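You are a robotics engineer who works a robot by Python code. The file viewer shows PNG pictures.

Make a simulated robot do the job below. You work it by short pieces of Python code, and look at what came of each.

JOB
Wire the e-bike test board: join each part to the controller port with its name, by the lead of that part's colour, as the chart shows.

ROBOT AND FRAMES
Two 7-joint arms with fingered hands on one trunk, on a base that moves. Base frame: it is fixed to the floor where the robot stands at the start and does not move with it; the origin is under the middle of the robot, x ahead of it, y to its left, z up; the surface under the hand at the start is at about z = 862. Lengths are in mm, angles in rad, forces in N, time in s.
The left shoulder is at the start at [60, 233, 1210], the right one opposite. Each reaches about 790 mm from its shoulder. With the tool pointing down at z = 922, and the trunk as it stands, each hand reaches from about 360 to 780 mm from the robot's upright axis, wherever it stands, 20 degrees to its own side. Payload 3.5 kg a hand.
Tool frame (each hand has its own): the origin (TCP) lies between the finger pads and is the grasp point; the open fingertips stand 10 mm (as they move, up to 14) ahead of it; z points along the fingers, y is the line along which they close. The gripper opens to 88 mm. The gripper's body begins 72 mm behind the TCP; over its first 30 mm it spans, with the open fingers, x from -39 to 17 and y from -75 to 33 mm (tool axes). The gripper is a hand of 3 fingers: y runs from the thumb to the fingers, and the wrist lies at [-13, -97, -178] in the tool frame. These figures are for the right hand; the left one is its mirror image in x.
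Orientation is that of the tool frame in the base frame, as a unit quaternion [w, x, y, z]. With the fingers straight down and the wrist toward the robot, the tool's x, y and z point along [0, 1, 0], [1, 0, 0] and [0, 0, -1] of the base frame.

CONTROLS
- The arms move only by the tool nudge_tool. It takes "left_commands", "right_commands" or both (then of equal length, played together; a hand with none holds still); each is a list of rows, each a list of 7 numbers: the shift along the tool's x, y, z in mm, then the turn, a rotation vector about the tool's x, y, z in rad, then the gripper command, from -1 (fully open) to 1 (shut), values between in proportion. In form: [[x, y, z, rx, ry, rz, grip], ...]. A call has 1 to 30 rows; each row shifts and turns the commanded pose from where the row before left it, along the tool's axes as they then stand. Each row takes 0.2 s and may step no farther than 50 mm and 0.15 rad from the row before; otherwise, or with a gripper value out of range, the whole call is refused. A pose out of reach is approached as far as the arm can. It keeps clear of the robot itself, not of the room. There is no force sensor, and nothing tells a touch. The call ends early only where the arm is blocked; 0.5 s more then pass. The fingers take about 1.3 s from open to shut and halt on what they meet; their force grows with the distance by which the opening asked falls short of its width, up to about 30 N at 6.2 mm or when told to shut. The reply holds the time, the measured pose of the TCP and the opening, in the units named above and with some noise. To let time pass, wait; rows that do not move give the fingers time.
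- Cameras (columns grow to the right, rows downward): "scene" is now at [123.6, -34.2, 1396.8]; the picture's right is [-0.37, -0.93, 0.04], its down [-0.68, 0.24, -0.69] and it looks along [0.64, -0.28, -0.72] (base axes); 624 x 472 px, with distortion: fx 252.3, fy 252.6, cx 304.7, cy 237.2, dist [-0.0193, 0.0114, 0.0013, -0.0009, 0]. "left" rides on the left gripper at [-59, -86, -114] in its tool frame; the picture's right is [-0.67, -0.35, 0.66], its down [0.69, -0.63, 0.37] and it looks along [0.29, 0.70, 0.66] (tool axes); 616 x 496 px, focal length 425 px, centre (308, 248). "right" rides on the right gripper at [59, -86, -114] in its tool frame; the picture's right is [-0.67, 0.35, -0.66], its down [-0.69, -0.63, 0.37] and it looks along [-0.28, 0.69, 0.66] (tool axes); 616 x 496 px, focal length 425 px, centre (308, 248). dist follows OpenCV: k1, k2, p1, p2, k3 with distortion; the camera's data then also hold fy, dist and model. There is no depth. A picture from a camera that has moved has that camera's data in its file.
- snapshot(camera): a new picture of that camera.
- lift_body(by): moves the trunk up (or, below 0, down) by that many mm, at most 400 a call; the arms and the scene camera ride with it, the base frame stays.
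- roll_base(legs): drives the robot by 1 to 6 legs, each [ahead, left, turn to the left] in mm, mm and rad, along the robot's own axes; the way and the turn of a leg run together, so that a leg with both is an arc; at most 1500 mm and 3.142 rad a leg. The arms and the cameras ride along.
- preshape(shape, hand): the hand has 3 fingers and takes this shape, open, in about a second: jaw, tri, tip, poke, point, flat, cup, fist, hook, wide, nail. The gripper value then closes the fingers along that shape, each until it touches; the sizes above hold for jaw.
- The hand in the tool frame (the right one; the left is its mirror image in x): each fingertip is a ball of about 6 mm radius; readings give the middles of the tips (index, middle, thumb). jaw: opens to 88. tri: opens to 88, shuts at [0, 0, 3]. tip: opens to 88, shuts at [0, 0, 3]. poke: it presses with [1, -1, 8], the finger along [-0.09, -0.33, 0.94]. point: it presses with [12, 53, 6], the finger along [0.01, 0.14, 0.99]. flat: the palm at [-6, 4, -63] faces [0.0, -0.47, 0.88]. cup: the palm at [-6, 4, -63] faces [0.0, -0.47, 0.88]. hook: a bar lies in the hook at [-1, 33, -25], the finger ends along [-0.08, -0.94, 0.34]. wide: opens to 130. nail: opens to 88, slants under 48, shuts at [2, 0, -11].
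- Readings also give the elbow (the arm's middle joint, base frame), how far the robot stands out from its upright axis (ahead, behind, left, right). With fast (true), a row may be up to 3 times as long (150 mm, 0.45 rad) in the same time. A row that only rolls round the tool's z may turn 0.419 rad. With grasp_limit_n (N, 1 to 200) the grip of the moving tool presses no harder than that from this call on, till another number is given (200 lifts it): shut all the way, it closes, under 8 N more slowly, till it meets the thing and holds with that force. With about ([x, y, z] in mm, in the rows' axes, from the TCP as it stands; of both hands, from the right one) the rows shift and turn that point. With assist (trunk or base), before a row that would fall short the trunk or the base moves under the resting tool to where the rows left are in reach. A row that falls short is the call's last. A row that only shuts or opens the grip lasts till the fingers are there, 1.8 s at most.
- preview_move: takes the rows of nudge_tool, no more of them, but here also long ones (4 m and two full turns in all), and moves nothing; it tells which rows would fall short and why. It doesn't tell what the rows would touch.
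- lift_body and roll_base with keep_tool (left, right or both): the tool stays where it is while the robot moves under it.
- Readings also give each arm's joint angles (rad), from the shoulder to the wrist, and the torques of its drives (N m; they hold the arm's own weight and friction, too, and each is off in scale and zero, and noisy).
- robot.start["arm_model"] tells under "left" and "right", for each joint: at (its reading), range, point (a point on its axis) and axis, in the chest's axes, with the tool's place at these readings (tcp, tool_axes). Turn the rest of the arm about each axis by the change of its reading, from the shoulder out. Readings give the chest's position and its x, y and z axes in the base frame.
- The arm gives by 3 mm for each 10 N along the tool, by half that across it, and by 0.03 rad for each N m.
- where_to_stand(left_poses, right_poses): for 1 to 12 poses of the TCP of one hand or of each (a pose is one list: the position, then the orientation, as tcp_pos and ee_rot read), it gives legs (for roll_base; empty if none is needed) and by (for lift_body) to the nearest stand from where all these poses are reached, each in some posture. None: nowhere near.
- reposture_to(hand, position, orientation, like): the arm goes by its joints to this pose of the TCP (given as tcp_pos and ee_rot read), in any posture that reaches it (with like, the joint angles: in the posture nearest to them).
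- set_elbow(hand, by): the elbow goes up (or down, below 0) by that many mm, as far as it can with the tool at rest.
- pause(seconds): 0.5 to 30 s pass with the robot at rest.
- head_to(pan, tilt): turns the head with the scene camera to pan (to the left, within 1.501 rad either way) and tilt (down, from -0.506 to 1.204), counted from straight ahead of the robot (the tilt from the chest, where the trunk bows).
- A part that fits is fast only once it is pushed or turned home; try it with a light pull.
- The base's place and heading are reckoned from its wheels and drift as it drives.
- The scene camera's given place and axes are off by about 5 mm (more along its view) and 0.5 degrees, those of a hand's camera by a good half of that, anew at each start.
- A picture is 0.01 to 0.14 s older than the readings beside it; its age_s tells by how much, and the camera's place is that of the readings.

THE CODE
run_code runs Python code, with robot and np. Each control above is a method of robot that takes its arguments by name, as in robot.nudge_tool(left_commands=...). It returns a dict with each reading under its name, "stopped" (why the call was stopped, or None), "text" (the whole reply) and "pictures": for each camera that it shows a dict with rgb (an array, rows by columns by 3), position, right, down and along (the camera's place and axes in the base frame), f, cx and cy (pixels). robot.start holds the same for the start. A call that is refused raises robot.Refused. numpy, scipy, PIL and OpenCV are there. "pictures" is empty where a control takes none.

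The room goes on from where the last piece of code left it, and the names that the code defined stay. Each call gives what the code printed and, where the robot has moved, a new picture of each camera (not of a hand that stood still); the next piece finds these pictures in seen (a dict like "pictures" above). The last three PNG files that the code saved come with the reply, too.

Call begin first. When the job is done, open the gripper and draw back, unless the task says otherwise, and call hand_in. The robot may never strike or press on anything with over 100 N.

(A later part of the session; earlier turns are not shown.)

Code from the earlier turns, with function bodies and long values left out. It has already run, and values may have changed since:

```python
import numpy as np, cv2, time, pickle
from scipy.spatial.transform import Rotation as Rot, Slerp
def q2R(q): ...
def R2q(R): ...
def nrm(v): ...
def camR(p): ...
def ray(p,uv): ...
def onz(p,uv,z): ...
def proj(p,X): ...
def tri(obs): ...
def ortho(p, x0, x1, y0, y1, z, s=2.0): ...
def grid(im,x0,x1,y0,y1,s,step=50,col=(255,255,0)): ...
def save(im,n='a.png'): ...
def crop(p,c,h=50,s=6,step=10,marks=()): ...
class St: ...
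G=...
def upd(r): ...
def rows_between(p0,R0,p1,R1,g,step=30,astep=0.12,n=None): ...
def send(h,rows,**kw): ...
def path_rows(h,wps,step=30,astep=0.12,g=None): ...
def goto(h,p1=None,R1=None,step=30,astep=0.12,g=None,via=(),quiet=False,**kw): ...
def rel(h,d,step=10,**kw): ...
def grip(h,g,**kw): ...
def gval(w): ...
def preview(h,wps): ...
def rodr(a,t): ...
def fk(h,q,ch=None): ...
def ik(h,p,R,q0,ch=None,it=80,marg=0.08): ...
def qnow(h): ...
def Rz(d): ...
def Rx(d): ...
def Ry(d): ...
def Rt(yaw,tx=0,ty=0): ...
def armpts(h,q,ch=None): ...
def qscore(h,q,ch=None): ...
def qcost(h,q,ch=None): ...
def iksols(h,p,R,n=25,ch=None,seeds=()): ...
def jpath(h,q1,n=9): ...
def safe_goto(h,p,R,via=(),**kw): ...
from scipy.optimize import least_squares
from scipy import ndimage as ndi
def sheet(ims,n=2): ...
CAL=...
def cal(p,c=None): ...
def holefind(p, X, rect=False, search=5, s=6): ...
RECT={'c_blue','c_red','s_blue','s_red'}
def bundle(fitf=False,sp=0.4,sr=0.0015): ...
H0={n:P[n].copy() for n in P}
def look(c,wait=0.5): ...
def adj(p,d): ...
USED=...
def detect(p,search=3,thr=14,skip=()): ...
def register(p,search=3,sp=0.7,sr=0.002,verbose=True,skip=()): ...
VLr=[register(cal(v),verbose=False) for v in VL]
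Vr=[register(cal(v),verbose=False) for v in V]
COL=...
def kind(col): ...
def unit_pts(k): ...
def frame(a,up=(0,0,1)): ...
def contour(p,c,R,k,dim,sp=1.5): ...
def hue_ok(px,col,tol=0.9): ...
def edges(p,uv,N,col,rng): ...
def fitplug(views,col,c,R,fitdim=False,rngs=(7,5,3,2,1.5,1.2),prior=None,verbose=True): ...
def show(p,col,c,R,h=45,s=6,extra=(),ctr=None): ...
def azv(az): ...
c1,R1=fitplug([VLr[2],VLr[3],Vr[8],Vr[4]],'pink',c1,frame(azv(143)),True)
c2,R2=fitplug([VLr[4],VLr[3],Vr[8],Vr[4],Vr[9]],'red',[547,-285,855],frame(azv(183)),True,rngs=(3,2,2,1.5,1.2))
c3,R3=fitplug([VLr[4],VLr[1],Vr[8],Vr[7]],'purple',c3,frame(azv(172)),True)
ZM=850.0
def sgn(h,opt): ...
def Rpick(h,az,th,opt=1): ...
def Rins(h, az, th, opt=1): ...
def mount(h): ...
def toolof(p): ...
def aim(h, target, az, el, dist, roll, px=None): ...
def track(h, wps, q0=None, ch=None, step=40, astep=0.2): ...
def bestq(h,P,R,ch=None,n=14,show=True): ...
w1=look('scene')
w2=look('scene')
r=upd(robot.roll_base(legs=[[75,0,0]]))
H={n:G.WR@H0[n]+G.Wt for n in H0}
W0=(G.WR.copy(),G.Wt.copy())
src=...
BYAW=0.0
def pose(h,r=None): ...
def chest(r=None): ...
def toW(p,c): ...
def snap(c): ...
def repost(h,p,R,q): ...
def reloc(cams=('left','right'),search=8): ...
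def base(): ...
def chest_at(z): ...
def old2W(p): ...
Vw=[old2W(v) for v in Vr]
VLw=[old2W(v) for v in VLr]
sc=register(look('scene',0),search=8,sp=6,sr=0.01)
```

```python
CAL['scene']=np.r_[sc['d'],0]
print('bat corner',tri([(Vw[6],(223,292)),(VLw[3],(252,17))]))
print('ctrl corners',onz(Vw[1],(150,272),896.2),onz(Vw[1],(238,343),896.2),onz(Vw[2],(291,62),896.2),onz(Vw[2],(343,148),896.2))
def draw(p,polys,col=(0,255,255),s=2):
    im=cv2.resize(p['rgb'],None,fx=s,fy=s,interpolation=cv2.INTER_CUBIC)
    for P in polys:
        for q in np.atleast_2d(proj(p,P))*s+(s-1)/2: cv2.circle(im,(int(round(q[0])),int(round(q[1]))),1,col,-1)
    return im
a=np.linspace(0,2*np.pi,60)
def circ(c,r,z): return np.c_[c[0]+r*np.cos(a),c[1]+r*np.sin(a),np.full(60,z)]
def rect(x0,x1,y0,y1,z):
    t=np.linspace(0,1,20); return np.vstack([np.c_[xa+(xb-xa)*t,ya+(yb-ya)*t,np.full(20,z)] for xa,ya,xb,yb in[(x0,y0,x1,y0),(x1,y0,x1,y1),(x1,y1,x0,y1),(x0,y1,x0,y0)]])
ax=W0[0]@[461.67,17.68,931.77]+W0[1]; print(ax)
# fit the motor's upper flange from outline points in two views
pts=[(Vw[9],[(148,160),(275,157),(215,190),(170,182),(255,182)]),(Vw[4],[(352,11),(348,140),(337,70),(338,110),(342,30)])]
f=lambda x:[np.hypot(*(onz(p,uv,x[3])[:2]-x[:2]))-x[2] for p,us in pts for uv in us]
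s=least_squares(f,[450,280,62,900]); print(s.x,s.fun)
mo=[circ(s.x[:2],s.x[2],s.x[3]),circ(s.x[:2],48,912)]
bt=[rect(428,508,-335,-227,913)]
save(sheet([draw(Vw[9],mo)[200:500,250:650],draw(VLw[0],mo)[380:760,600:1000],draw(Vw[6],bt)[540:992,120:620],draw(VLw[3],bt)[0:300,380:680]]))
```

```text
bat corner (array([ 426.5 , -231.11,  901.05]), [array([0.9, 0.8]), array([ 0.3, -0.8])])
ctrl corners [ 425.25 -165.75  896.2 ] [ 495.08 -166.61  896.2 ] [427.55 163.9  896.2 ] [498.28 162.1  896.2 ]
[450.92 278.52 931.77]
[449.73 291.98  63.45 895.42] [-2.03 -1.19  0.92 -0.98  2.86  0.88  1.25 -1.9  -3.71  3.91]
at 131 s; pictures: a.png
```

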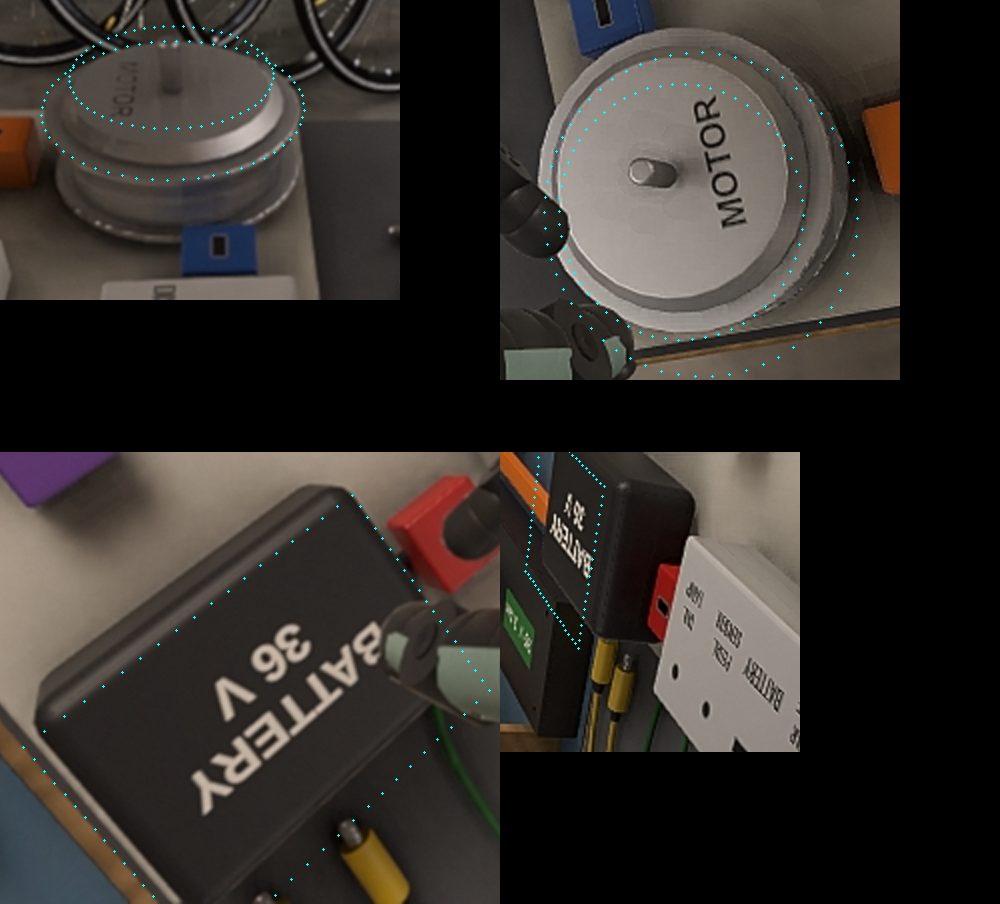

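```python
print(qnow('right'))
gp=np.array([760,-215,856.5])
for z in(1190,1110):
    ch=chest_at(z)
    for nm,P,R in [('pick1',gp,Rpick('right',0,50,1)),('pick2',gp,Rpick('right',0,45,2)),('top',gp,Rpick('right',0,0,2)),('c_green',H['c_green']+[0,0,16],Rins('right',0,50,1)),('c_white',H['c_white']+[0,0,16],Rins('right',0,50,1)),('c_pink',H['c_pink']+[0,0,16],Rins('right',0,50,1)),('s_green',H['s_green']+[0,0,16],Rins('right',45,50,1))]:
        print(z,nm); bestq('right',P,R,ch,n=12)
```

```text
[ 1.66  1.47 -1.42  1.94 -1.58  1.32  2.5 ]
1190 pick1
1190 pick2
1190 top
1190 c_green
   0.00 [ 1.49  0.31 -1.56  1.55  0.72 -0.84  0.51] {'m': 0.71, 'z': 1056.27, 'body': 193.06, 'sv': 0.32}
1190 c_white
   0.01 [ 1.68  0.71 -1.92  1.92  0.33 -0.64  0.95] {'m': 0.6, 'z': 1056.57, 'body': 230.98, 'sv': 0.37}
   1.53 [ 1.97  0.54 -2.28  1.91  2.77  0.65 -1.84] {'m': 0.09, 'z': 1056.69, 'body': 190.38, 'sv': 0.37}
1190 c_pink
   0.36 [ 0.63  0.96 -0.73  2.03  1.16 -0.88 -0.54] {'m': 0.48, 'z': 1038.99, 'body': 270.84, 'sv': 0.28}
   0.62 [ 1.73  1.08 -2.17  2.04 -0.31 -0.39  1.28] {'m': 0.39, 'z': 1056.77, 'body': 267.7, 'sv': 0.26}
   1.79 [ 1.15  1.19 -1.42  2.05 -2.61  0.47  2.86] {'m': 0.14, 'z': 1056.83, 'body': 277.72, 'sv': 0.21}
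1190 s_green
   0.17 [ 1.09  0.55 -1.25  1.86  1.51 -0.77 -1.02] {'m': 0.65, 'z': 1044.39, 'body': 222.46, 'sv': 0.23}
   0.23 [ 1.72  0.53 -1.96  1.86 -0.65 -0.04  1.22] {'m': 0.6, 'z': 1044.3, 'body': 208.69, 'sv': 0.23}
   1.64 [ 1.5   0.59 -1.71  1.87 -1.83  0.26  2.09] {'m': 0.65, 'z': 1044.3, 'body': 225.81, 'sv': 0.09}
1110 pick1
   1.95 [ 1.22  0.19 -0.39  0.72  2.26  1.53 -1.14] {'m': 0.6, 'z': 952.87, 'body': 183.29, 'sv': 0.18}
   2.82 [ 1.2  -0.01  0.16  0.72 -0.54 -1.37  2.66] {'m': 0.34, 'z': 941.7, 'body': 162.21, 'sv': 0.19}
   3.37 [ 1.59  0.42 -1.71  0.74  1.12 -1.45 -2.92] {'m': 0.08, 'z': 961.07, 'body': 203.23, 'sv': 0.18}
1110 pick2
   1.89 [ 1.6   0.69 -1.92  0.61 -0.09  0.71  0.5 ] {'m': 0.57, 'z': 991.2, 'body': 233.5, 'sv': 0.13}
   1.91 [ 1.25  0.56 -0.49  0.6   1.88 -1.03 -1.74] {'m': 0.56, 'z': 991.28, 'body': 230.17, 'sv': 0.13}
   2.10 [1.55 0.12 1.74 0.61 2.37 1.44 0.18] {'m': 0.49, 'z': 991.2, 'body': 189.85, 'sv': 0.14}
1110 top
1110 c_green
   0.00 [ 1.78  0.43 -1.54  1.77  0.91 -0.99  0.64] {'m': 0.74, 'z': 1056.26, 'body': 190.2, 'sv': 0.33}
   1.40 [ 1.99  0.41 -1.76  1.77 -2.73  0.82 -2.72] {'m': 0.13, 'z': 1056.34, 'body': 168.31, 'sv': 0.28}
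   5.56 [ 0.78 -0.32 -0.46  1.74  2.7   1.72  1.63] {'m': 0.08, 'z': 876.91, 'body': 73.81, 'sv': 0.46}
1110 c_white
   0.68 [ 1.47  0.87 -1.33  2.14  0.92 -1.01  0.37] {'m': 0.37, 'z': 1056.59, 'body': 225.67, 'sv': 0.32}
   1.49 [ 1.39  0.85 -1.24  2.14 -2.76  1.06  2.88] {'m': 0.1, 'z': 1056.61, 'body': 225.83, 'sv': 0.32}
   7.01 [ 0.58 -0.3  -0.15  2.1   2.64  2.08  1.08] {'m': 0.1, 'z': 846.66, 'body': 48.61, 'sv': 0.39}
1110 c_pink
   1.08 [ 0.85  1.18 -0.7   2.26  1.27 -0.97 -0.28] {'m': 0.25, 'z': 1027.63, 'body': 243.37, 'sv': 0.28}
   1.61 [ 1.34  1.37 -1.32  2.28 -2.44  0.62  2.79] {'m': 0.21, 'z': 1056.77, 'body': 243.45, 'sv': 0.21}
1110 s_green
   0.52 [ 2.09  0.63 -1.99  2.09 -0.42 -0.11  1.25] {'m': 0.43, 'z': 1044.28, 'body': 180.46, 'sv': 0.28}
   1.44 [ 1.63  0.72 -1.51  2.09 -2.    0.51  2.26] {'m': 0.42, 'z': 1044.29, 'body': 211.31, 'sv': 0.16}
   1.49 [ 1.92  0.69 -1.81  2.09  1.05 -0.19 -0.28] {'m': 0.42, 'z': 1044.31, 'body': 205.79, 'sv': 0.15}
at 131 s; pictures: none, as the robot has not moved
```

```python
Rp=Rpick('right',0,45,2)
safe_goto('right',[560,-120,980],Rp); print(qnow('right'))
p,R=aim('left',[500,-140,1010],-95,-25,330,0,px=(440,160)); print(p)
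safe_goto('left',p,R); print(qnow('left'))
a1=look('left'); save(cv2.resize(a1['rgb'][0:330,250:616],None,fx=3.5,fy=3.5,interpolation=cv2.INTER_CUBIC))
```

```text
right at [ 561.92 -119.89  980.1 ] err [1.92 0.11 0.1 ] ang 0.003 w 12.5
[ 1.29  1.08 -1.35  1.86 -2.33  0.51  2.59]
[ 554.77   57.41 1041.49]
left at [ 554.72   56.77 1043.2 ] err [-0.04 -0.64  1.71] ang 0.004 w 12.1
[ 1.17  0.49 -0.43  0.95  2.36 -1.83  0.16]
at 137 s; pictures: scene, right, left, a.png
```

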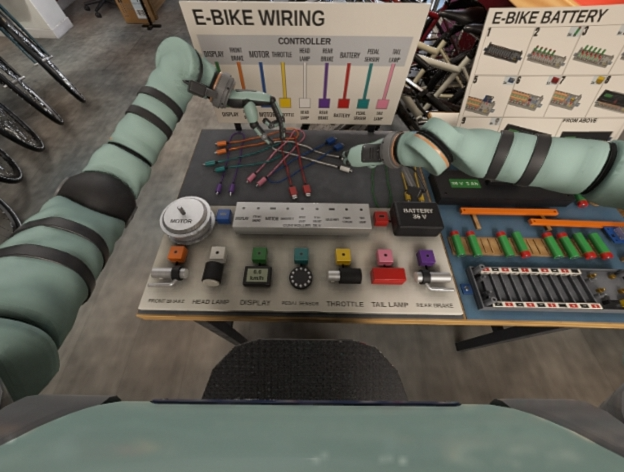

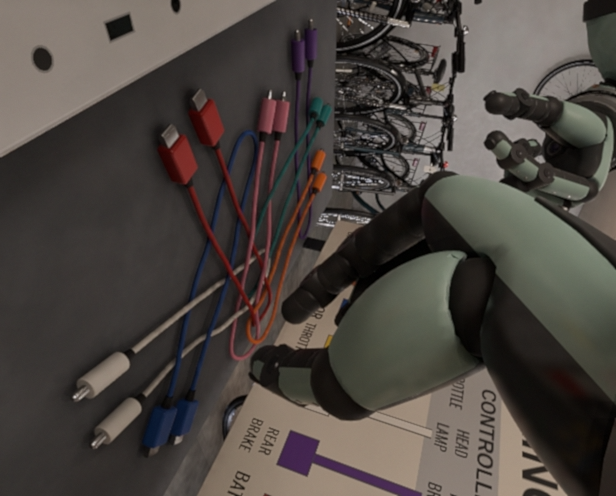

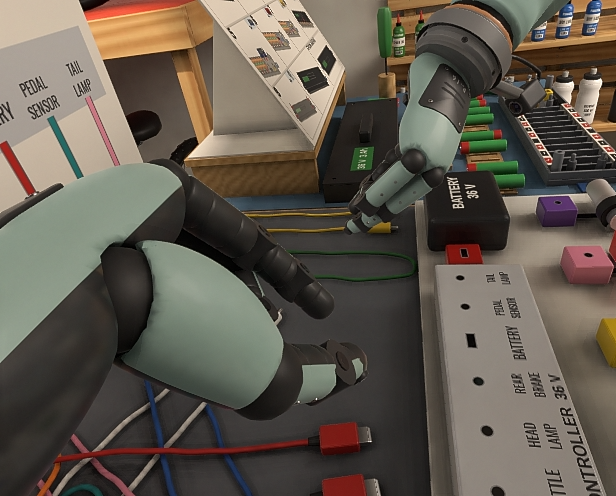

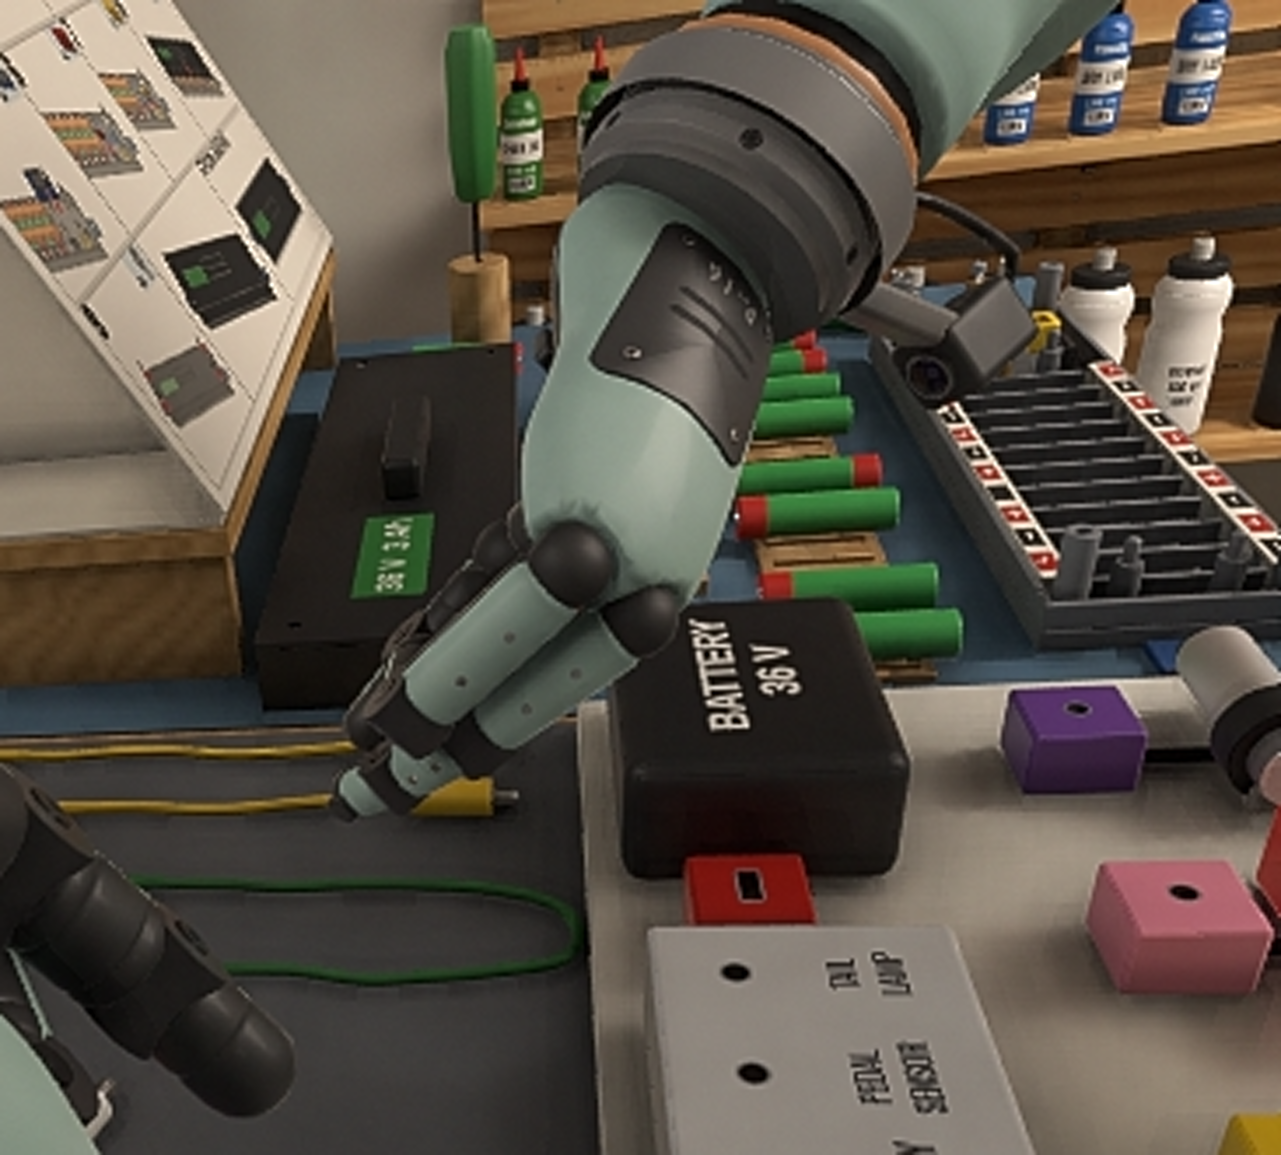

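```python
src=r'''
def intool(p,tp):
    t,R=tp; q=dict(p); q.pop('raw',None); q['position']=R.T@(p['position']-t)
    for k in('right','down','along'): q[k]=R.T@p[k]
    return q
def planeview(q,ax,val,ur,vr,s=4):
    # q in tool frame; plane normal ax (0:x,1:y); columns = other axis, rows = z
    us=ur[0]+(np.arange(int((ur[1]-ur[0])*s))+.5)/s; vs=vr[0]+(np.arange(int((vr[1]-vr[0])*s))+.5)/s
    U,Vv=np.meshgrid(us,vs); P=np.zeros((U.size,3)); P[:,ax]=val; P[:,1-ax]=U.ravel(); P[:,2]=Vv.ravel()
    uv=proj(q,P).reshape(len(vs),len(us),2).astype(np.float32); o=cv2.remap(np.ascontiguousarray(q['rgb']),uv[...,0],uv[...,1],cv2.INTER_CUBIC)
    o=np.clip(o*1.4,0,255).astype(np.uint8)
    for u in range(-200,200,20):
        for v in range(-300,100,20): cv2.drawMarker(o,(int((u-ur[0])*s),int((v-vr[0])*s)),(255,255,0) if u and v else (255,0,0),cv2.MARKER_CROSS,5,1)
        cv2.putText(o,str(u),(int((u-ur[0])*s)-8,12),0,.4,(255,255,0),1)
    for v in range(-300,100,20): cv2.putText(o,str(v),(0,int((v-vr[0])*s)+4),0,.4,(255,255,0),1)
    return o
'''
open('lib15.py','w').write(src); exec(src)
HV=[intool(a1,toolof(look('right',0)))]
for P,R in[([540,-130,970],Rpick('right',-20,25,2)@Rx(15)),([500,-110,975],Rins('right',80,50,1))]:
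    if safe_goto('right',P,R): HV.append(intool(look('left'),toolof(look('right',0)))); print(qnow('right'))
for q in HV: print(q['position'])
save(sheet([planeview(HV[0],1,45,(-70,70),(-130,30)),planeview(HV[1],1,45,(-70,70),(-130,30)),planeview(HV[2],0,0,(-90,90),(-130,30))],3))
```

```text
right at [ 541.3  -131.06  971.8 ] err [ 1.3  -1.06  1.8 ] ang 0.004 w 12.5
[ 1.43  0.94 -1.33  1.81 -2.4   1.22  2.83]
right at [ 496.51 -108.69  972.8 ] err [-3.49  1.31 -2.2 ] ang 0.003 w 12.5
[ 1.34  0.8  -1.26  1.18 -1.31  1.83 -0.1 ]
[ -96.33  277.53 -147.52]
[  25.07  205.49 -272.96]
[-321.66   17.34   36.08]
at 143 s; pictures: scene, right
```

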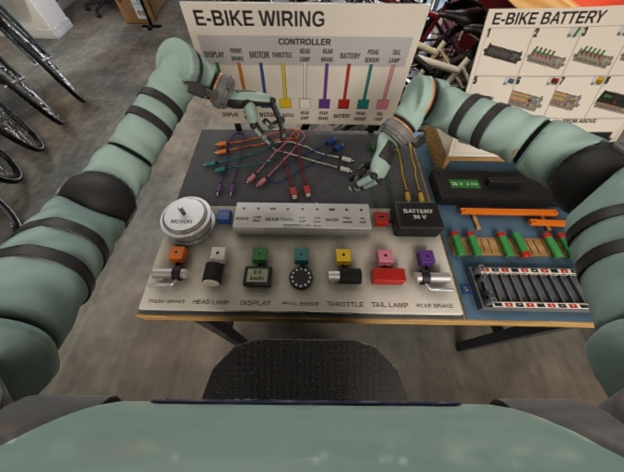

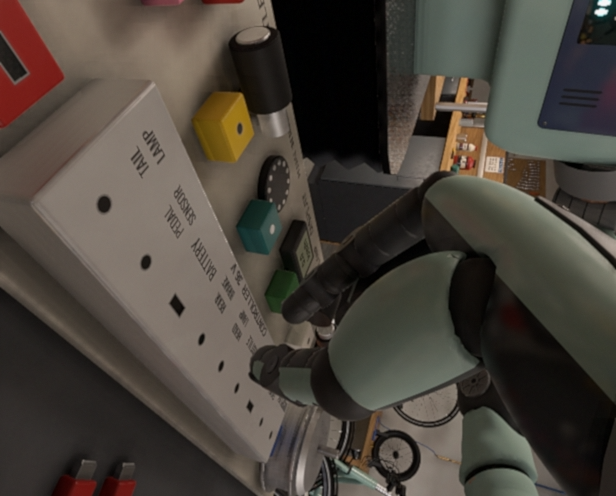

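```python
im=sheet([planeview(HV[0],1,45,(-70,70),(-130,30)),planeview(HV[1],1,45,(-70,70),(-130,30)),planeview(HV[2],0,0,(-90,90),(-130,30))],3); print(im.shape,im.dtype)
save(im[:, :1440],'b.png'); save(im[:,1440:],'c.png')
```

```text
(640, 2160, 3) uint8
at 143 s; pictures: b.png, c.png
```

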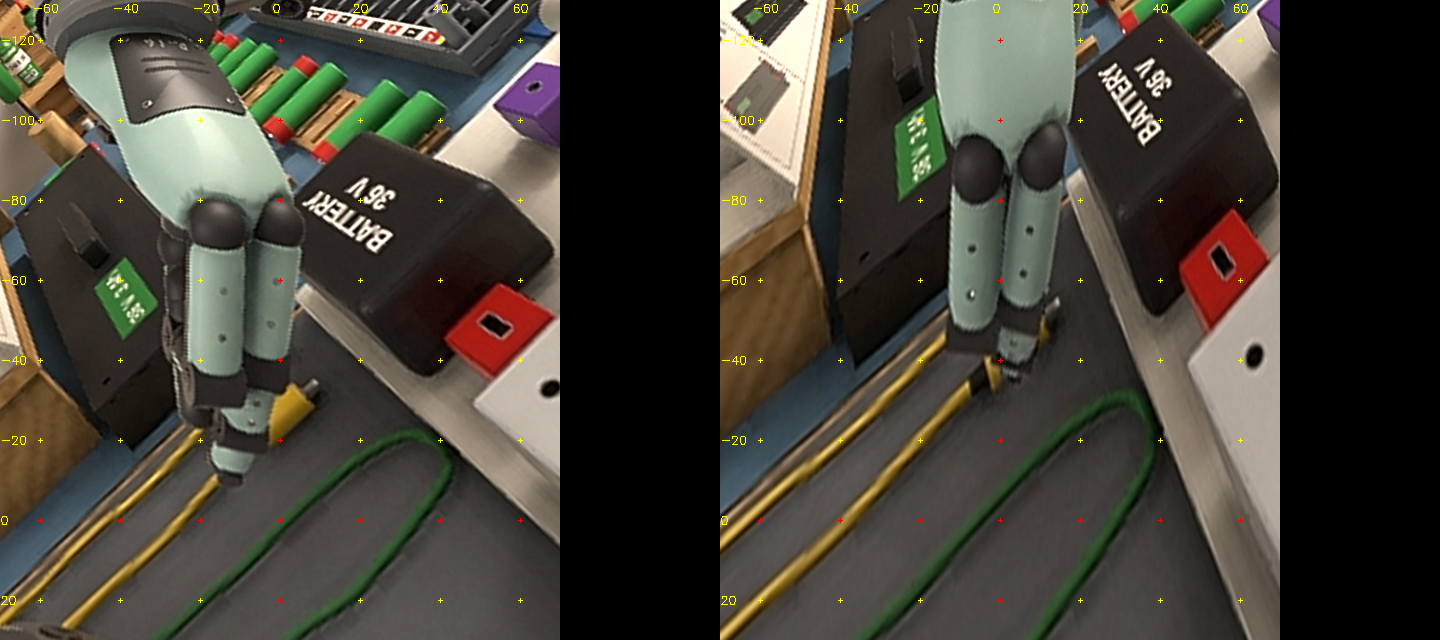

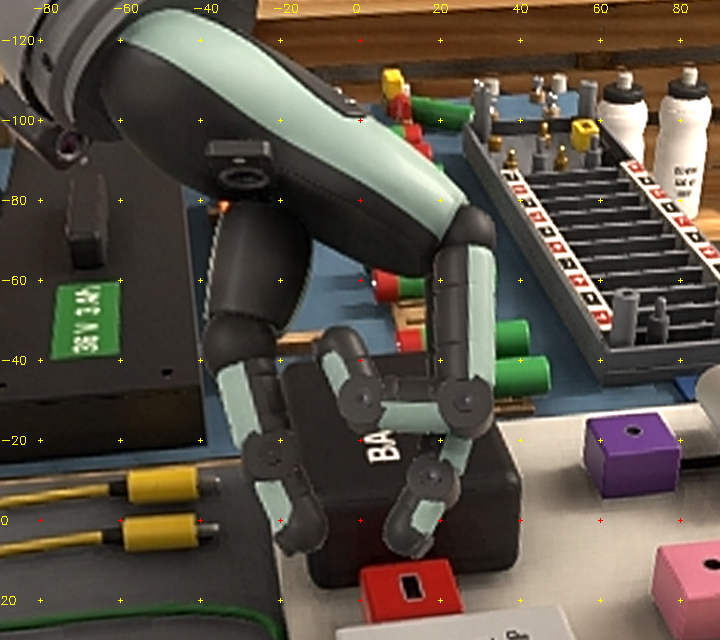

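```python
src=r'''
PINCH=np.array([0,0,3.4])
SPH=[('ttip',0,-13,3,6.2,-1),('tdip',0,-21,-16,8,-.7),('tmcp',2,-30,-42,10,-.3),('thenar',8,-25,-62,15,0),('itip',0,13,4,6.2,1),('idip',3,18,-11,7,.8),('ipip',7,26,-30,8,.5),('imcp',10,27,-72,9,0),('mdip',-8,2,-30,8,0),('mpip',-8,26,-30,8,0),('mmcp',-8,27,-72,9,0),('palm',-3,0,-88,20,0),('palm2',-8,-35,-105,28,0),('sens',-30,-30,-88,12,0),('flange',-13,-64,-134,44,0),('wrist',-13,-97,-178,50,0),('lens',59,-86,-114,13,0),('cam',64,-98,-125,24,0)]
def spheres(h,p,R,w=13):
    S=np.array([s[1:] for s in SPH],float); L=S[:,:3].copy(); L[:,1]+=S[:,4]*(w-13)/2
    if h=='left': L[:,0]*=-1
    return p+L@R.T,S[:,3],[s[0] for s in SPH]
BOX={'table':(226,838,-1300,345,800,850),'board':(238,515,-343,343,840,858),'ctrl':(426,497,-165,165,850,896.2),'bat':(425,497,-332,-228,850,903),'parts':(280,347,-335,335,850,893),'chart':(832,880,-275,255,850,1190),'pack':(505,640,-700,-352,850,905),'stand':(660,900,-800,-375,850,1220),'nb':(240,505,-1200,-355,850,890),'axle':(445,457,273,285,850,933)}
def envd(X):
    B=dict(BOX)
    for n,x in H.items():
        if n[0]=='s': B[n]=(x[0]-16,x[0]+16,x[1]-16,x[1]+16,850,884.2)
        if n in USED: w=9 if n in RECT else 6.5; B['plug_'+n]=(x[0]-6.5,x[0]+6.5,x[1]-w,x[1]+w,850,x[2]+28); B['rel_'+n]=(x[0]-3.5,x[0]+3.5,x[1]-3.5,x[1]+3.5,850,x[2]+38)
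    A=np.array(list(B.values()),float); lo=A[:,::2];hi=A[:,1::2]
    e=np.maximum(lo[None]-X[:,None],X[:,None]-hi[None]); D=np.linalg.norm(np.maximum(e,0),axis=2)+np.minimum(e.max(2),0); nm=list(B)
    for r,z in((59,898),(50,909)):
        e=np.c_[np.hypot(X[:,0]-451,X[:,1]-279)-r,X[:,2]-z]; D=np.c_[D,np.linalg.norm(np.maximum(e,0),axis=1)+np.minimum(e.max(1),0)]; nm.append('motor')
    return D.min(1),[nm[i] for i in D.argmin(1)]
def allsph(h,p,R,q=None,w=13):
    X,r,n=spheres(h,p,R,w)
    if q is not None:
        P,_=armpts(h,q); P=P[1:15]; X=np.vstack([X,P]); r=np.r_[r,np.full(len(P),50)]; n=n+['arm%d'%i for i in range(len(P))]
    return X,r,n
def other(h): return 'left' if h=='right' else 'right'
def clear(h,p,R,q=None,w=13,k=3,oth=True):
    X,r,n=allsph(h,p,R,q,w); d,e=envd(X); d=d-r; out=[(d[i],n[i],e[i]) for i in range(len(d))]
    if oth:
        o=other(h); Y,r2,n2=allsph(o,*pose(o),qnow(o)); D=np.linalg.norm(X[:,None]-Y[None],axis=2)-r[:,None]-r2[None]; i,j=np.unravel_index(D.argmin(),D.shape); out.append((D[i,j],n[i],o+'_'+n2[j]))
    out.sort(key=lambda t:t[0]); return [(round(float(a),1),b,c) for a,b,c in out[:k]]
def pathclear(h,wps,w=None):
    w=G.last[h+'_grip_width'] if w is None else w
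    p,R=pose(h); q=qnow(h); worst=[(1e9,)]
    for p1,R1 in wps:
        rv=Rot.from_matrix(R.T@R1).as_rotvec(); n=max(1,int(np.linalg.norm(p1-p)/25),int(np.linalg.norm(rv)/.15))
        for i in range(1,n+1):
            pi=p+(p1-p)*i/n; Ri=R@Rot.from_rotvec(rv*i/n).as_matrix(); q2,ok=ik(h,pi,Ri,q,it=15,marg=0.02)
            if ok: q=q2
            c=clear(h,pi,Ri,q if ok else None,w,k=1)
            if c[0][0]<worst[0][0]: worst=c
        p,R=p1,R1
    return worst[0]
def mv(h,p=None,R=None,via=(),minc=8,**kw):
    p0,R0=pose(h); wps=[]
    for a,b in list(via)+[(p,R)]:
        p0=p0 if a is None else np.array(a,float); R0=R0 if b is None else b; wps.append((p0,R0))
    c=pathclear(h,wps)
    if c[0]<minc: raise RuntimeError('clearance %s'%(c,))
    t=preview(h,wps)['text']
    if not t.startswith('every'): raise RuntimeError(t[:300])
    r=goto(h,*wps[-1],via=wps[:-1],**kw)
    if r.get('stopped'): raise RuntimeError('stopped')
    if not kw.get('quiet'): print('   q',qnow(h),'clr',c)
    return r
def flatprior(z=856.5,w=5): return lambda c,R: np.array([(c[2]-z)*w,R[2,2]*20*w,R[2,0]*20*w])
'''
open('lib16.py','w').write(src); exec(src)
mv('left',[500,200,1080],Rt(-65,15,0))
mv('right',[600,-190,990],Rpick('right',0,25,2))
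r=upd(robot.lift_body(by=-80,keep_tool='both')); print(chest()[0],qnow('right'),qnow('left'))
mv('right',[700,-205,925],Rpick('right',0,25,2))
v=look('right'); 
ga=fitplug([v],'green',[760,-215,856.5],frame(azv(0)),prior=flatprior()); gb=fitplug([v],'green',[760,-253,856.5],frame(azv(0)),prior=flatprior())
save(sheet([show(v,'green',*ga),show(v,'green',*gb)]))
```

```text
left at [ 498.93  200.14 1079.5 ] err [-1.07  0.14 -0.5 ] ang 0.002 w 12.1
   q [ 1.16  0.95 -0.55  1.65  2.2  -2.06  0.39] clr (138.5, 'arm8', 'axle')
right at [ 600.57 -189.36  989.  ] err [ 0.57  0.64 -1.  ] ang 0.003 w 12.5
   q [ 1.31  1.05 -1.2   1.44 -1.46  0.93  1.66] clr (69.5, 'itip', 'ctrl')
[  27.68  -11.14 1110.3 ] [ 1.52  1.22 -1.16  1.61 -1.47  1.04  1.78] [ 1.43  1.08 -0.57  1.68  2.47 -2.18  0.56]
right at [ 699.63 -204.12  924.3 ] err [-0.37  0.88 -0.7 ] ang 0.005 w 12.5
   q [ 1.5   0.89 -1.18  0.96 -1.39  1.14  1.33] clr (26.7, 'wrist', 'stand')
green c [ 758.99 -216.27  856.5 ] axis [0.998, -0.064, -0.001] az -3.6 n [(51, 106)] mad 0.18 
green c [ 758.48 -251.97  856.49] axis [0.992, -0.126, 0.0] az -7.2 n [(35, 123)] mad 0.36
at 152 s; pictures: scene, right, left, a.png
```

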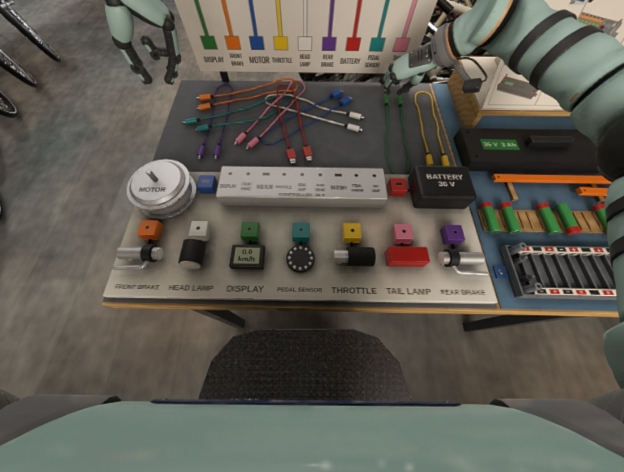

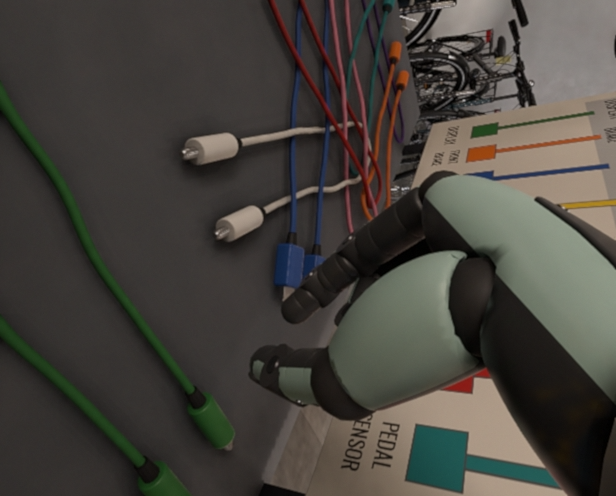

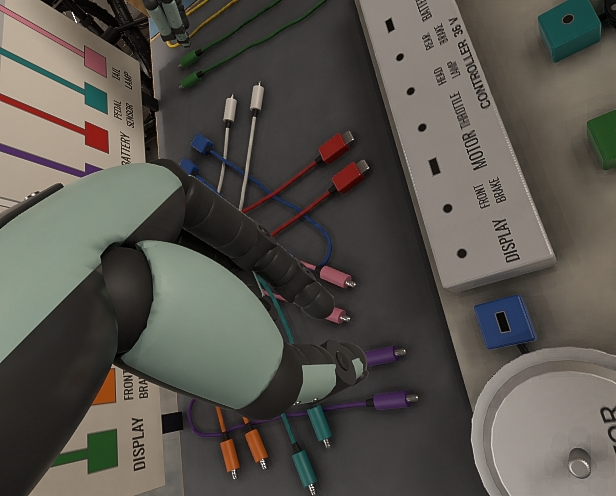

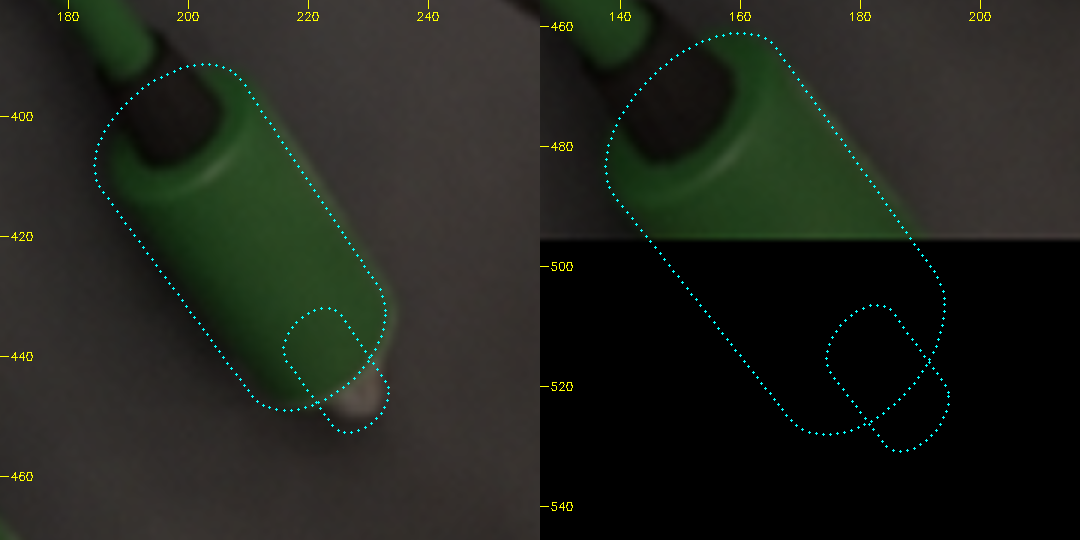

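```python
src=r'''
CAST={'right':np.array([1.09,1.0,0.93]),'left':np.array([1.06,1.0,0.95]),'scene':np.array([1.05,1,.95])}
def edges(p,uv,N,col,rng):
    t=np.arange(-rng-2.5,rng+2.51,0.25); T=np.c_[-N[:,1],N[:,0]]; img=p['rgb'].astype(np.float32); prof=0
    for o in(-.7,0,.7):
        P=(uv[:,None,:]+o*T[:,None,:]+t[None,:,None]*N[:,None,:]).astype(np.float32)
        prof=prof+cv2.remap(img,P[...,0],P[...,1],cv2.INTER_LINEAR,borderMode=cv2.BORDER_REPLICATE)/3
    prof=ndi.gaussian_filter1d(prof,2,axis=1)/CAST[p['cam']]; lum=prof.mean(2); c=np.array(COL[col],float)/CAST['right']
    if col=='white':
        s=lum; g=np.linalg.norm(prof[:,4:]-prof[:,:-4],axis=2)/1.7; g=np.pad(g,((0,0),(2,2))); ok=hue_ok(prof,col)
        sc=g*np.roll(ok,6,1); thr=3.5
    else:
        u=c-c.mean(); s=(prof@nrm(u))/np.sqrt(lum+10)/(np.linalg.norm(u)/np.sqrt(c.mean()+10))
        g=np.pad(s[:,:-4]-s[:,4:],((0,0),(2,2))); v_=prof-lum[...,None]; ok=(v_@nrm(u))/(np.linalg.norm(v_,axis=2)+1e-6)>0.9
        si=np.roll(s,6,1); so=np.roll(s,-8,1); sc=g*np.roll(ok,6,1)*(si>0.3)*((so<0.45*si)|~np.roll(ok,-8,1)); thr=0.06
    pk=(g>=np.roll(g,1,1))&(g>=np.roll(g,-1,1)); sc=sc*pk; sc[:,np.abs(t)>rng]=0
    j=sc.argmax(1); i=np.arange(len(j)); j=np.clip(j,1,len(t)-2); v=sc[i,j]>thr
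    den=g[i,j-1]-2*g[i,j]+g[i,j+1]; off=np.clip(0.5*(g[i,j-1]-g[i,j+1])/np.where(den==0,-1,den),-1,1)
    H_,W_=p['rgb'].shape[:2]; v&=(uv[:,0]>3)&(uv[:,1]>3)&(uv[:,0]<W_-4)&(uv[:,1]<H_-4)
    if 'mask' in p: v&=~p['mask'][np.clip(uv[:,1].round().astype(int),0,H_-1),np.clip(uv[:,0].round().astype(int),0,W_-1)]
    return t[j]+off*0.25,v
'''
open('lib17.py','w').write(src); exec(src)
vl=register(look('left'))
ga=fitplug([v],'green',*ga,prior=flatprior()); ga2=fitplug([v,vl,VLw[2]],'green',*ga,fitdim=True)
cc=W0[0]@c1+W0[1]; fitplug([VLw[2],VLw[3],Vw[8],Vw[4]],'pink',cc,W0[0]@R1,True)
cc=W0[0]@c2+W0[1]; fitplug([VLw[4],VLw[3],Vw[8],Vw[4],Vw[9]],'red',cc,W0[0]@R2,True)
save(sheet([show(v,'green',*ga),show(vl,'green',*ga2)]))
```

```text
left reg 9 rms 0.04 d [-0.15  0.8  -0.09] [-0.85 -0.74 -0.53]
green c [ 759.37 -215.51  856.47] axis [0.999, -0.038, -0.001] az -2.2 n [(78, 105)] mad 0.44 
green c [ 759.66 -215.65  856.71] axis [0.998, -0.054, -0.013] az -3.1 n [(90, 102), (30, 38), (36, 45)] mad 0.14 [ 6.23  6.23 13.61]
pink c [618.21 150.16 856.29] axis [-0.884, 0.462, 0.072] az 152.4 n [(79, 84), (64, 74), (68, 69), (40, 57)] mad 0.21 [ 7.23  7.23 14.41]
red c [577.77  -9.62 856.44] axis [-0.981, -0.196, 0.008] az -168.7 n [(62, 80), (37, 64), (66, 82), (60, 82), (68, 107)] mad 0.23 [ 8.58  4.74 13.03]
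at 152 s; pictures: scene, a.png
```

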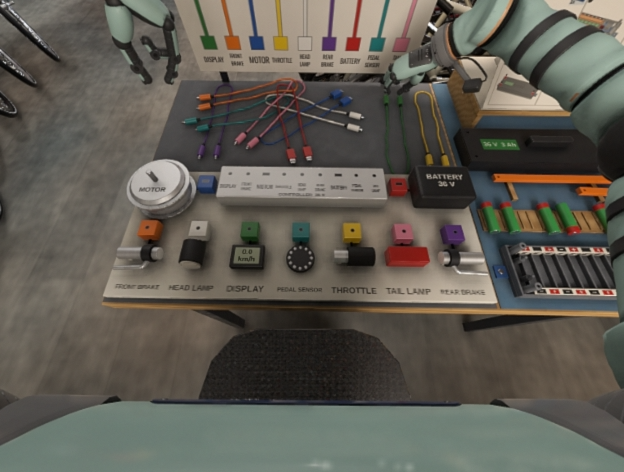

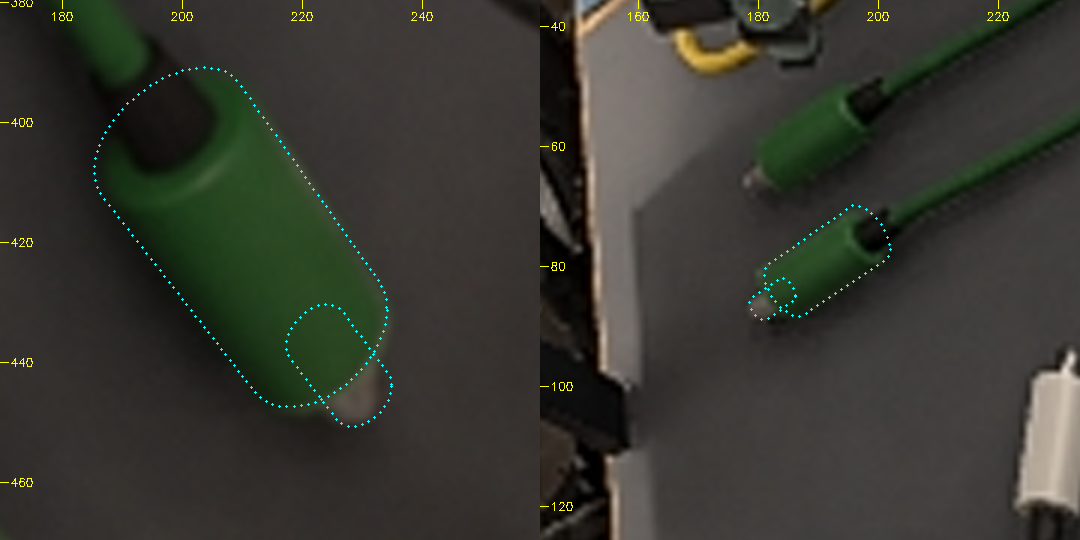

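```python
s=open('lib17.py').read()
s=s.replace("g=np.pad(s[:,:-4]-s[:,4:],((0,0),(2,2)));","gc=np.pad(s[:,:-4]-s[:,4:],((0,0),(2,2))); g=np.pad(np.linalg.norm(prof[:,4:]-prof[:,:-4],axis=2),((0,0),(2,2)));")
s=s.replace("sc=g*np.roll(ok,6,1)*(si>0.3)*((so<0.45*si)|~np.roll(ok,-8,1)); thr=0.06","sc=np.sqrt(g/40*np.maximum(gc,0))*np.roll(ok,6,1)*(si>0.3)*((so<0.45*si)|~np.roll(ok,-8,1)); thr=0.06")
open('lib17.py','w').write(s); exec(s)
ga=fitplug([v],'green',*ga,prior=flatprior()); ga2=fitplug([v,vl,VLw[2]],'green',*ga,fitdim=True)
cc=W0[0]@c1+W0[1]; fitplug([VLw[2],VLw[3],Vw[8],Vw[4]],'pink',cc,W0[0]@R1,True)
cc=W0[0]@c2+W0[1]; fitplug([VLw[4],VLw[3],Vw[8],Vw[4],Vw[9]],'red',cc,W0[0]@R2,True)
cc=W0[0]@c3+W0[1]; fitplug([VLw[4],VLw[1],Vw[8],Vw[7]],'purple',cc,W0[0]@R3,True)
Rp=Rpick('right',-3,45,2); tgt=ga2[0]-ga2[1][:,2]*2; tgt[2]=ZM+7.0; pp=tgt-Rp@PINCH
print(pp,clear('right',pp,Rp,ik('right',pp,Rp,qnow('right'))[0],26,k=7)); print(preview('right',[(pp+[0,0,30],Rp),(pp,Rp)])['text'])
```

```text
green c [ 759.33 -215.14  856.49] axis [0.997, -0.077, -0.0] az -4.4 n [(75, 106)] mad 0.21 
green c [ 759.67 -215.74  856.64] axis [0.998, -0.067, -0.018] az -3.8 n [(87, 102), (30, 38), (31, 44)] mad 0.20 [ 6.04  6.04 13.79]
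pink c [617.97 150.28 856.36] axis [-0.875, 0.484, 0.028] az 151.0 n [(73, 79), (63, 70), (64, 64), (35, 54)] mad 0.14 [ 6.49  6.49 13.79]
red c [577.33  -9.99 856.25] axis [-0.981, -0.192, -0.005] az -169.0 n [(70, 80), (49, 64), (53, 82), (63, 84), (75, 107)] mad 0.12 [ 8.67  5.18 12.56]
purple c [576.72 199.09 855.62] axis [-0.999, 0.012, 0.031] az 179.3 n [(72, 80), (61, 69), (52, 68), (31, 55)] mad 0.17 [ 6.57  6.57 13.78]
[ 755.27 -215.48  859.4 ] [(0.4, 'itip', 'table'), (1.1, 'ttip', 'table'), (8.1, 'idip', 'table'), (12.7, 'tdip', 'table'), (17.7, 'ipip', 'table'), (21.6, 'cam', 'pack'), (23.6, 'wrist', 'stand')]
every row is in reach
right fingertips at the last pose, as now bent (base frame): [[703.0, -494.0, 857.0], [676.0, -506.0, 893.0], [697.0, -521.0, 859.0]]
at 152 s; pictures: scene
```

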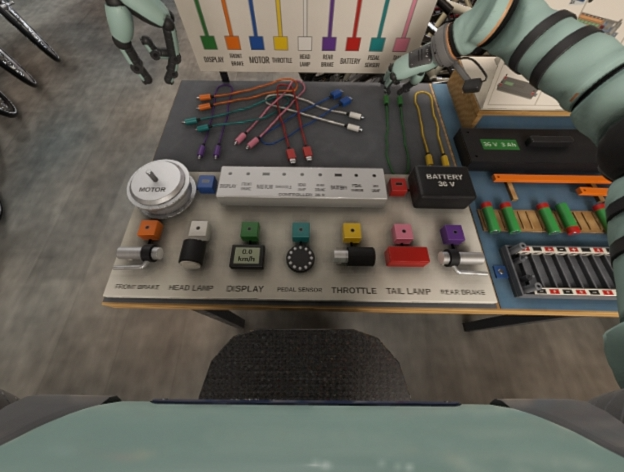

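```python
grip('right',gval(27))
mv('right',pp+[0,0,25],Rp); mv('right',pp+[0,0,6],Rp,minc=3,step=8)
v=look('right'); print(toolof(v)[0],pose('right')[0],G.last['right_fingertips'])
ga=fitplug([v],'green',*ga2,prior=flatprior(),rngs=(3,2,1.5))
t,R=toolof(v); print('plug in tool',R.T@(ga[0]-t))
ft=np.array(G.last['right_fingertips'])
save(show(v,'green',*ga,h=70,s=6,extra=[t+R@ft[0],t+R@ft[2]]))
```

```text
right at [ 756.24 -215.16  883.2 ] err [ 0.97  0.32 -1.2 ] ang 0.002 w 25.4
   q [ 1.34  0.79 -1.04  0.88 -1.36  0.74  1.17] clr (23.6, 'wrist', 'stand')
right at [ 753.12 -216.78  866.8 ] err [-2.15 -1.3   1.4 ] ang 0.002 w 25.4
   q [ 1.31  0.78 -1.03  0.88 -1.35  0.72  1.14] clr (6.4, 'itip', 'table')
[ 753.06 -217.01  866.89] [ 753.1  -216.58  866.8 ] [[0.3, 19.2, 3.6], [-8.4, -3.0, -39.6], [-0.2, -20.4, 1.7]]
green c [ 760.78 -216.04  856.49] axis [0.981, -0.196, -0.0] az -11.3 n [(40, 131)] mad 0.21 
plug in tool [ 1.93  1.39 12.76]
at 157 s; pictures: scene, right, a.png
```

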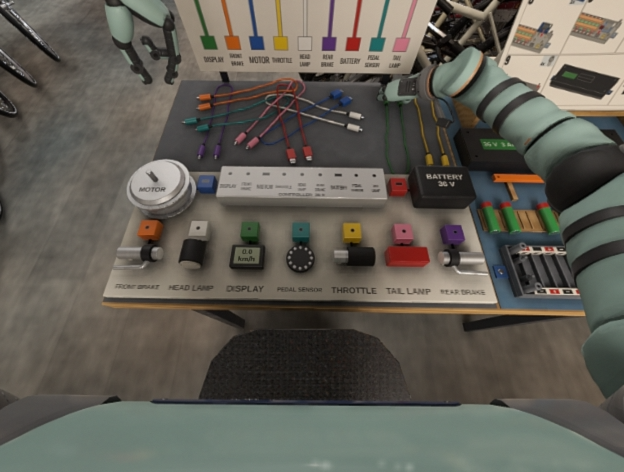

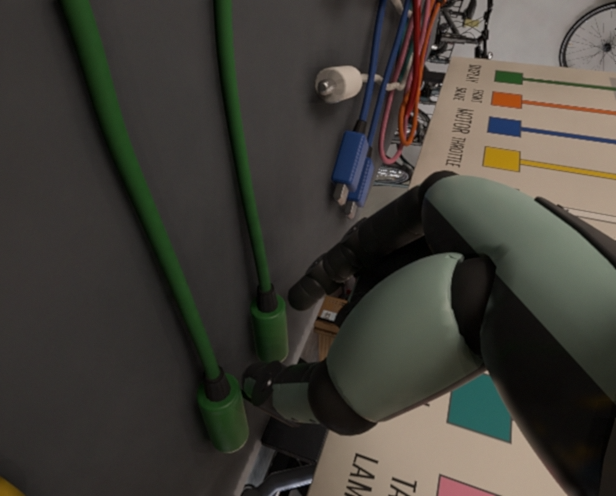

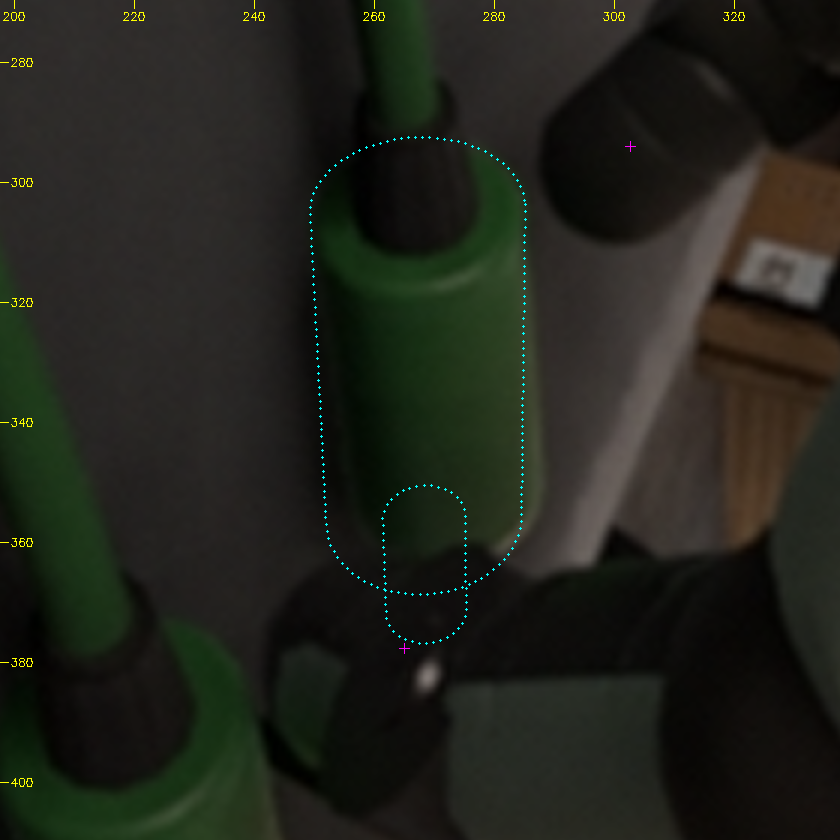

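```python
goto('right',pp,Rp,step=4); goto('right',pp,Rp)
r=grip('right',1,grasp_limit_n=12); print(r['right_grip_width'],r['right_fingertips'],pose('right')[0])
v0=look('right')
rel('right',[-5,0,30],step=6); v=look('right'); print(G.last['right_grip_width'],G.last['right_fingertips'])
save(sheet([crop(v0,(285,335),70,5,20),crop(v,(285,335),70,5,20)]))
```

```text
right at [ 756.81 -214.89  860.3 ] err [1.54 0.59 0.9 ] ang 0.002 w 25.4
right at [ 754.69 -214.15  860.  ] err [-0.58  1.33  0.6 ] ang 0.003 w 25.9
14.4 [[0.1, 12.0, 3.6], [-8.2, -3.0, -39.6], [1.5, -14.0, 1.2]] [ 754.48 -214.08  859.9 ]
right at [ 748.96 -214.3   888.6 ] err [-0.6  -0.33 -1.6 ] ang 0.000 w 9.9
9.9 [[1.2, 8.9, 3.2], [-7.9, -2.5, -48.0], [-0.3, -11.4, 1.8]]
at 162 s; pictures: scene, right, a.png
```

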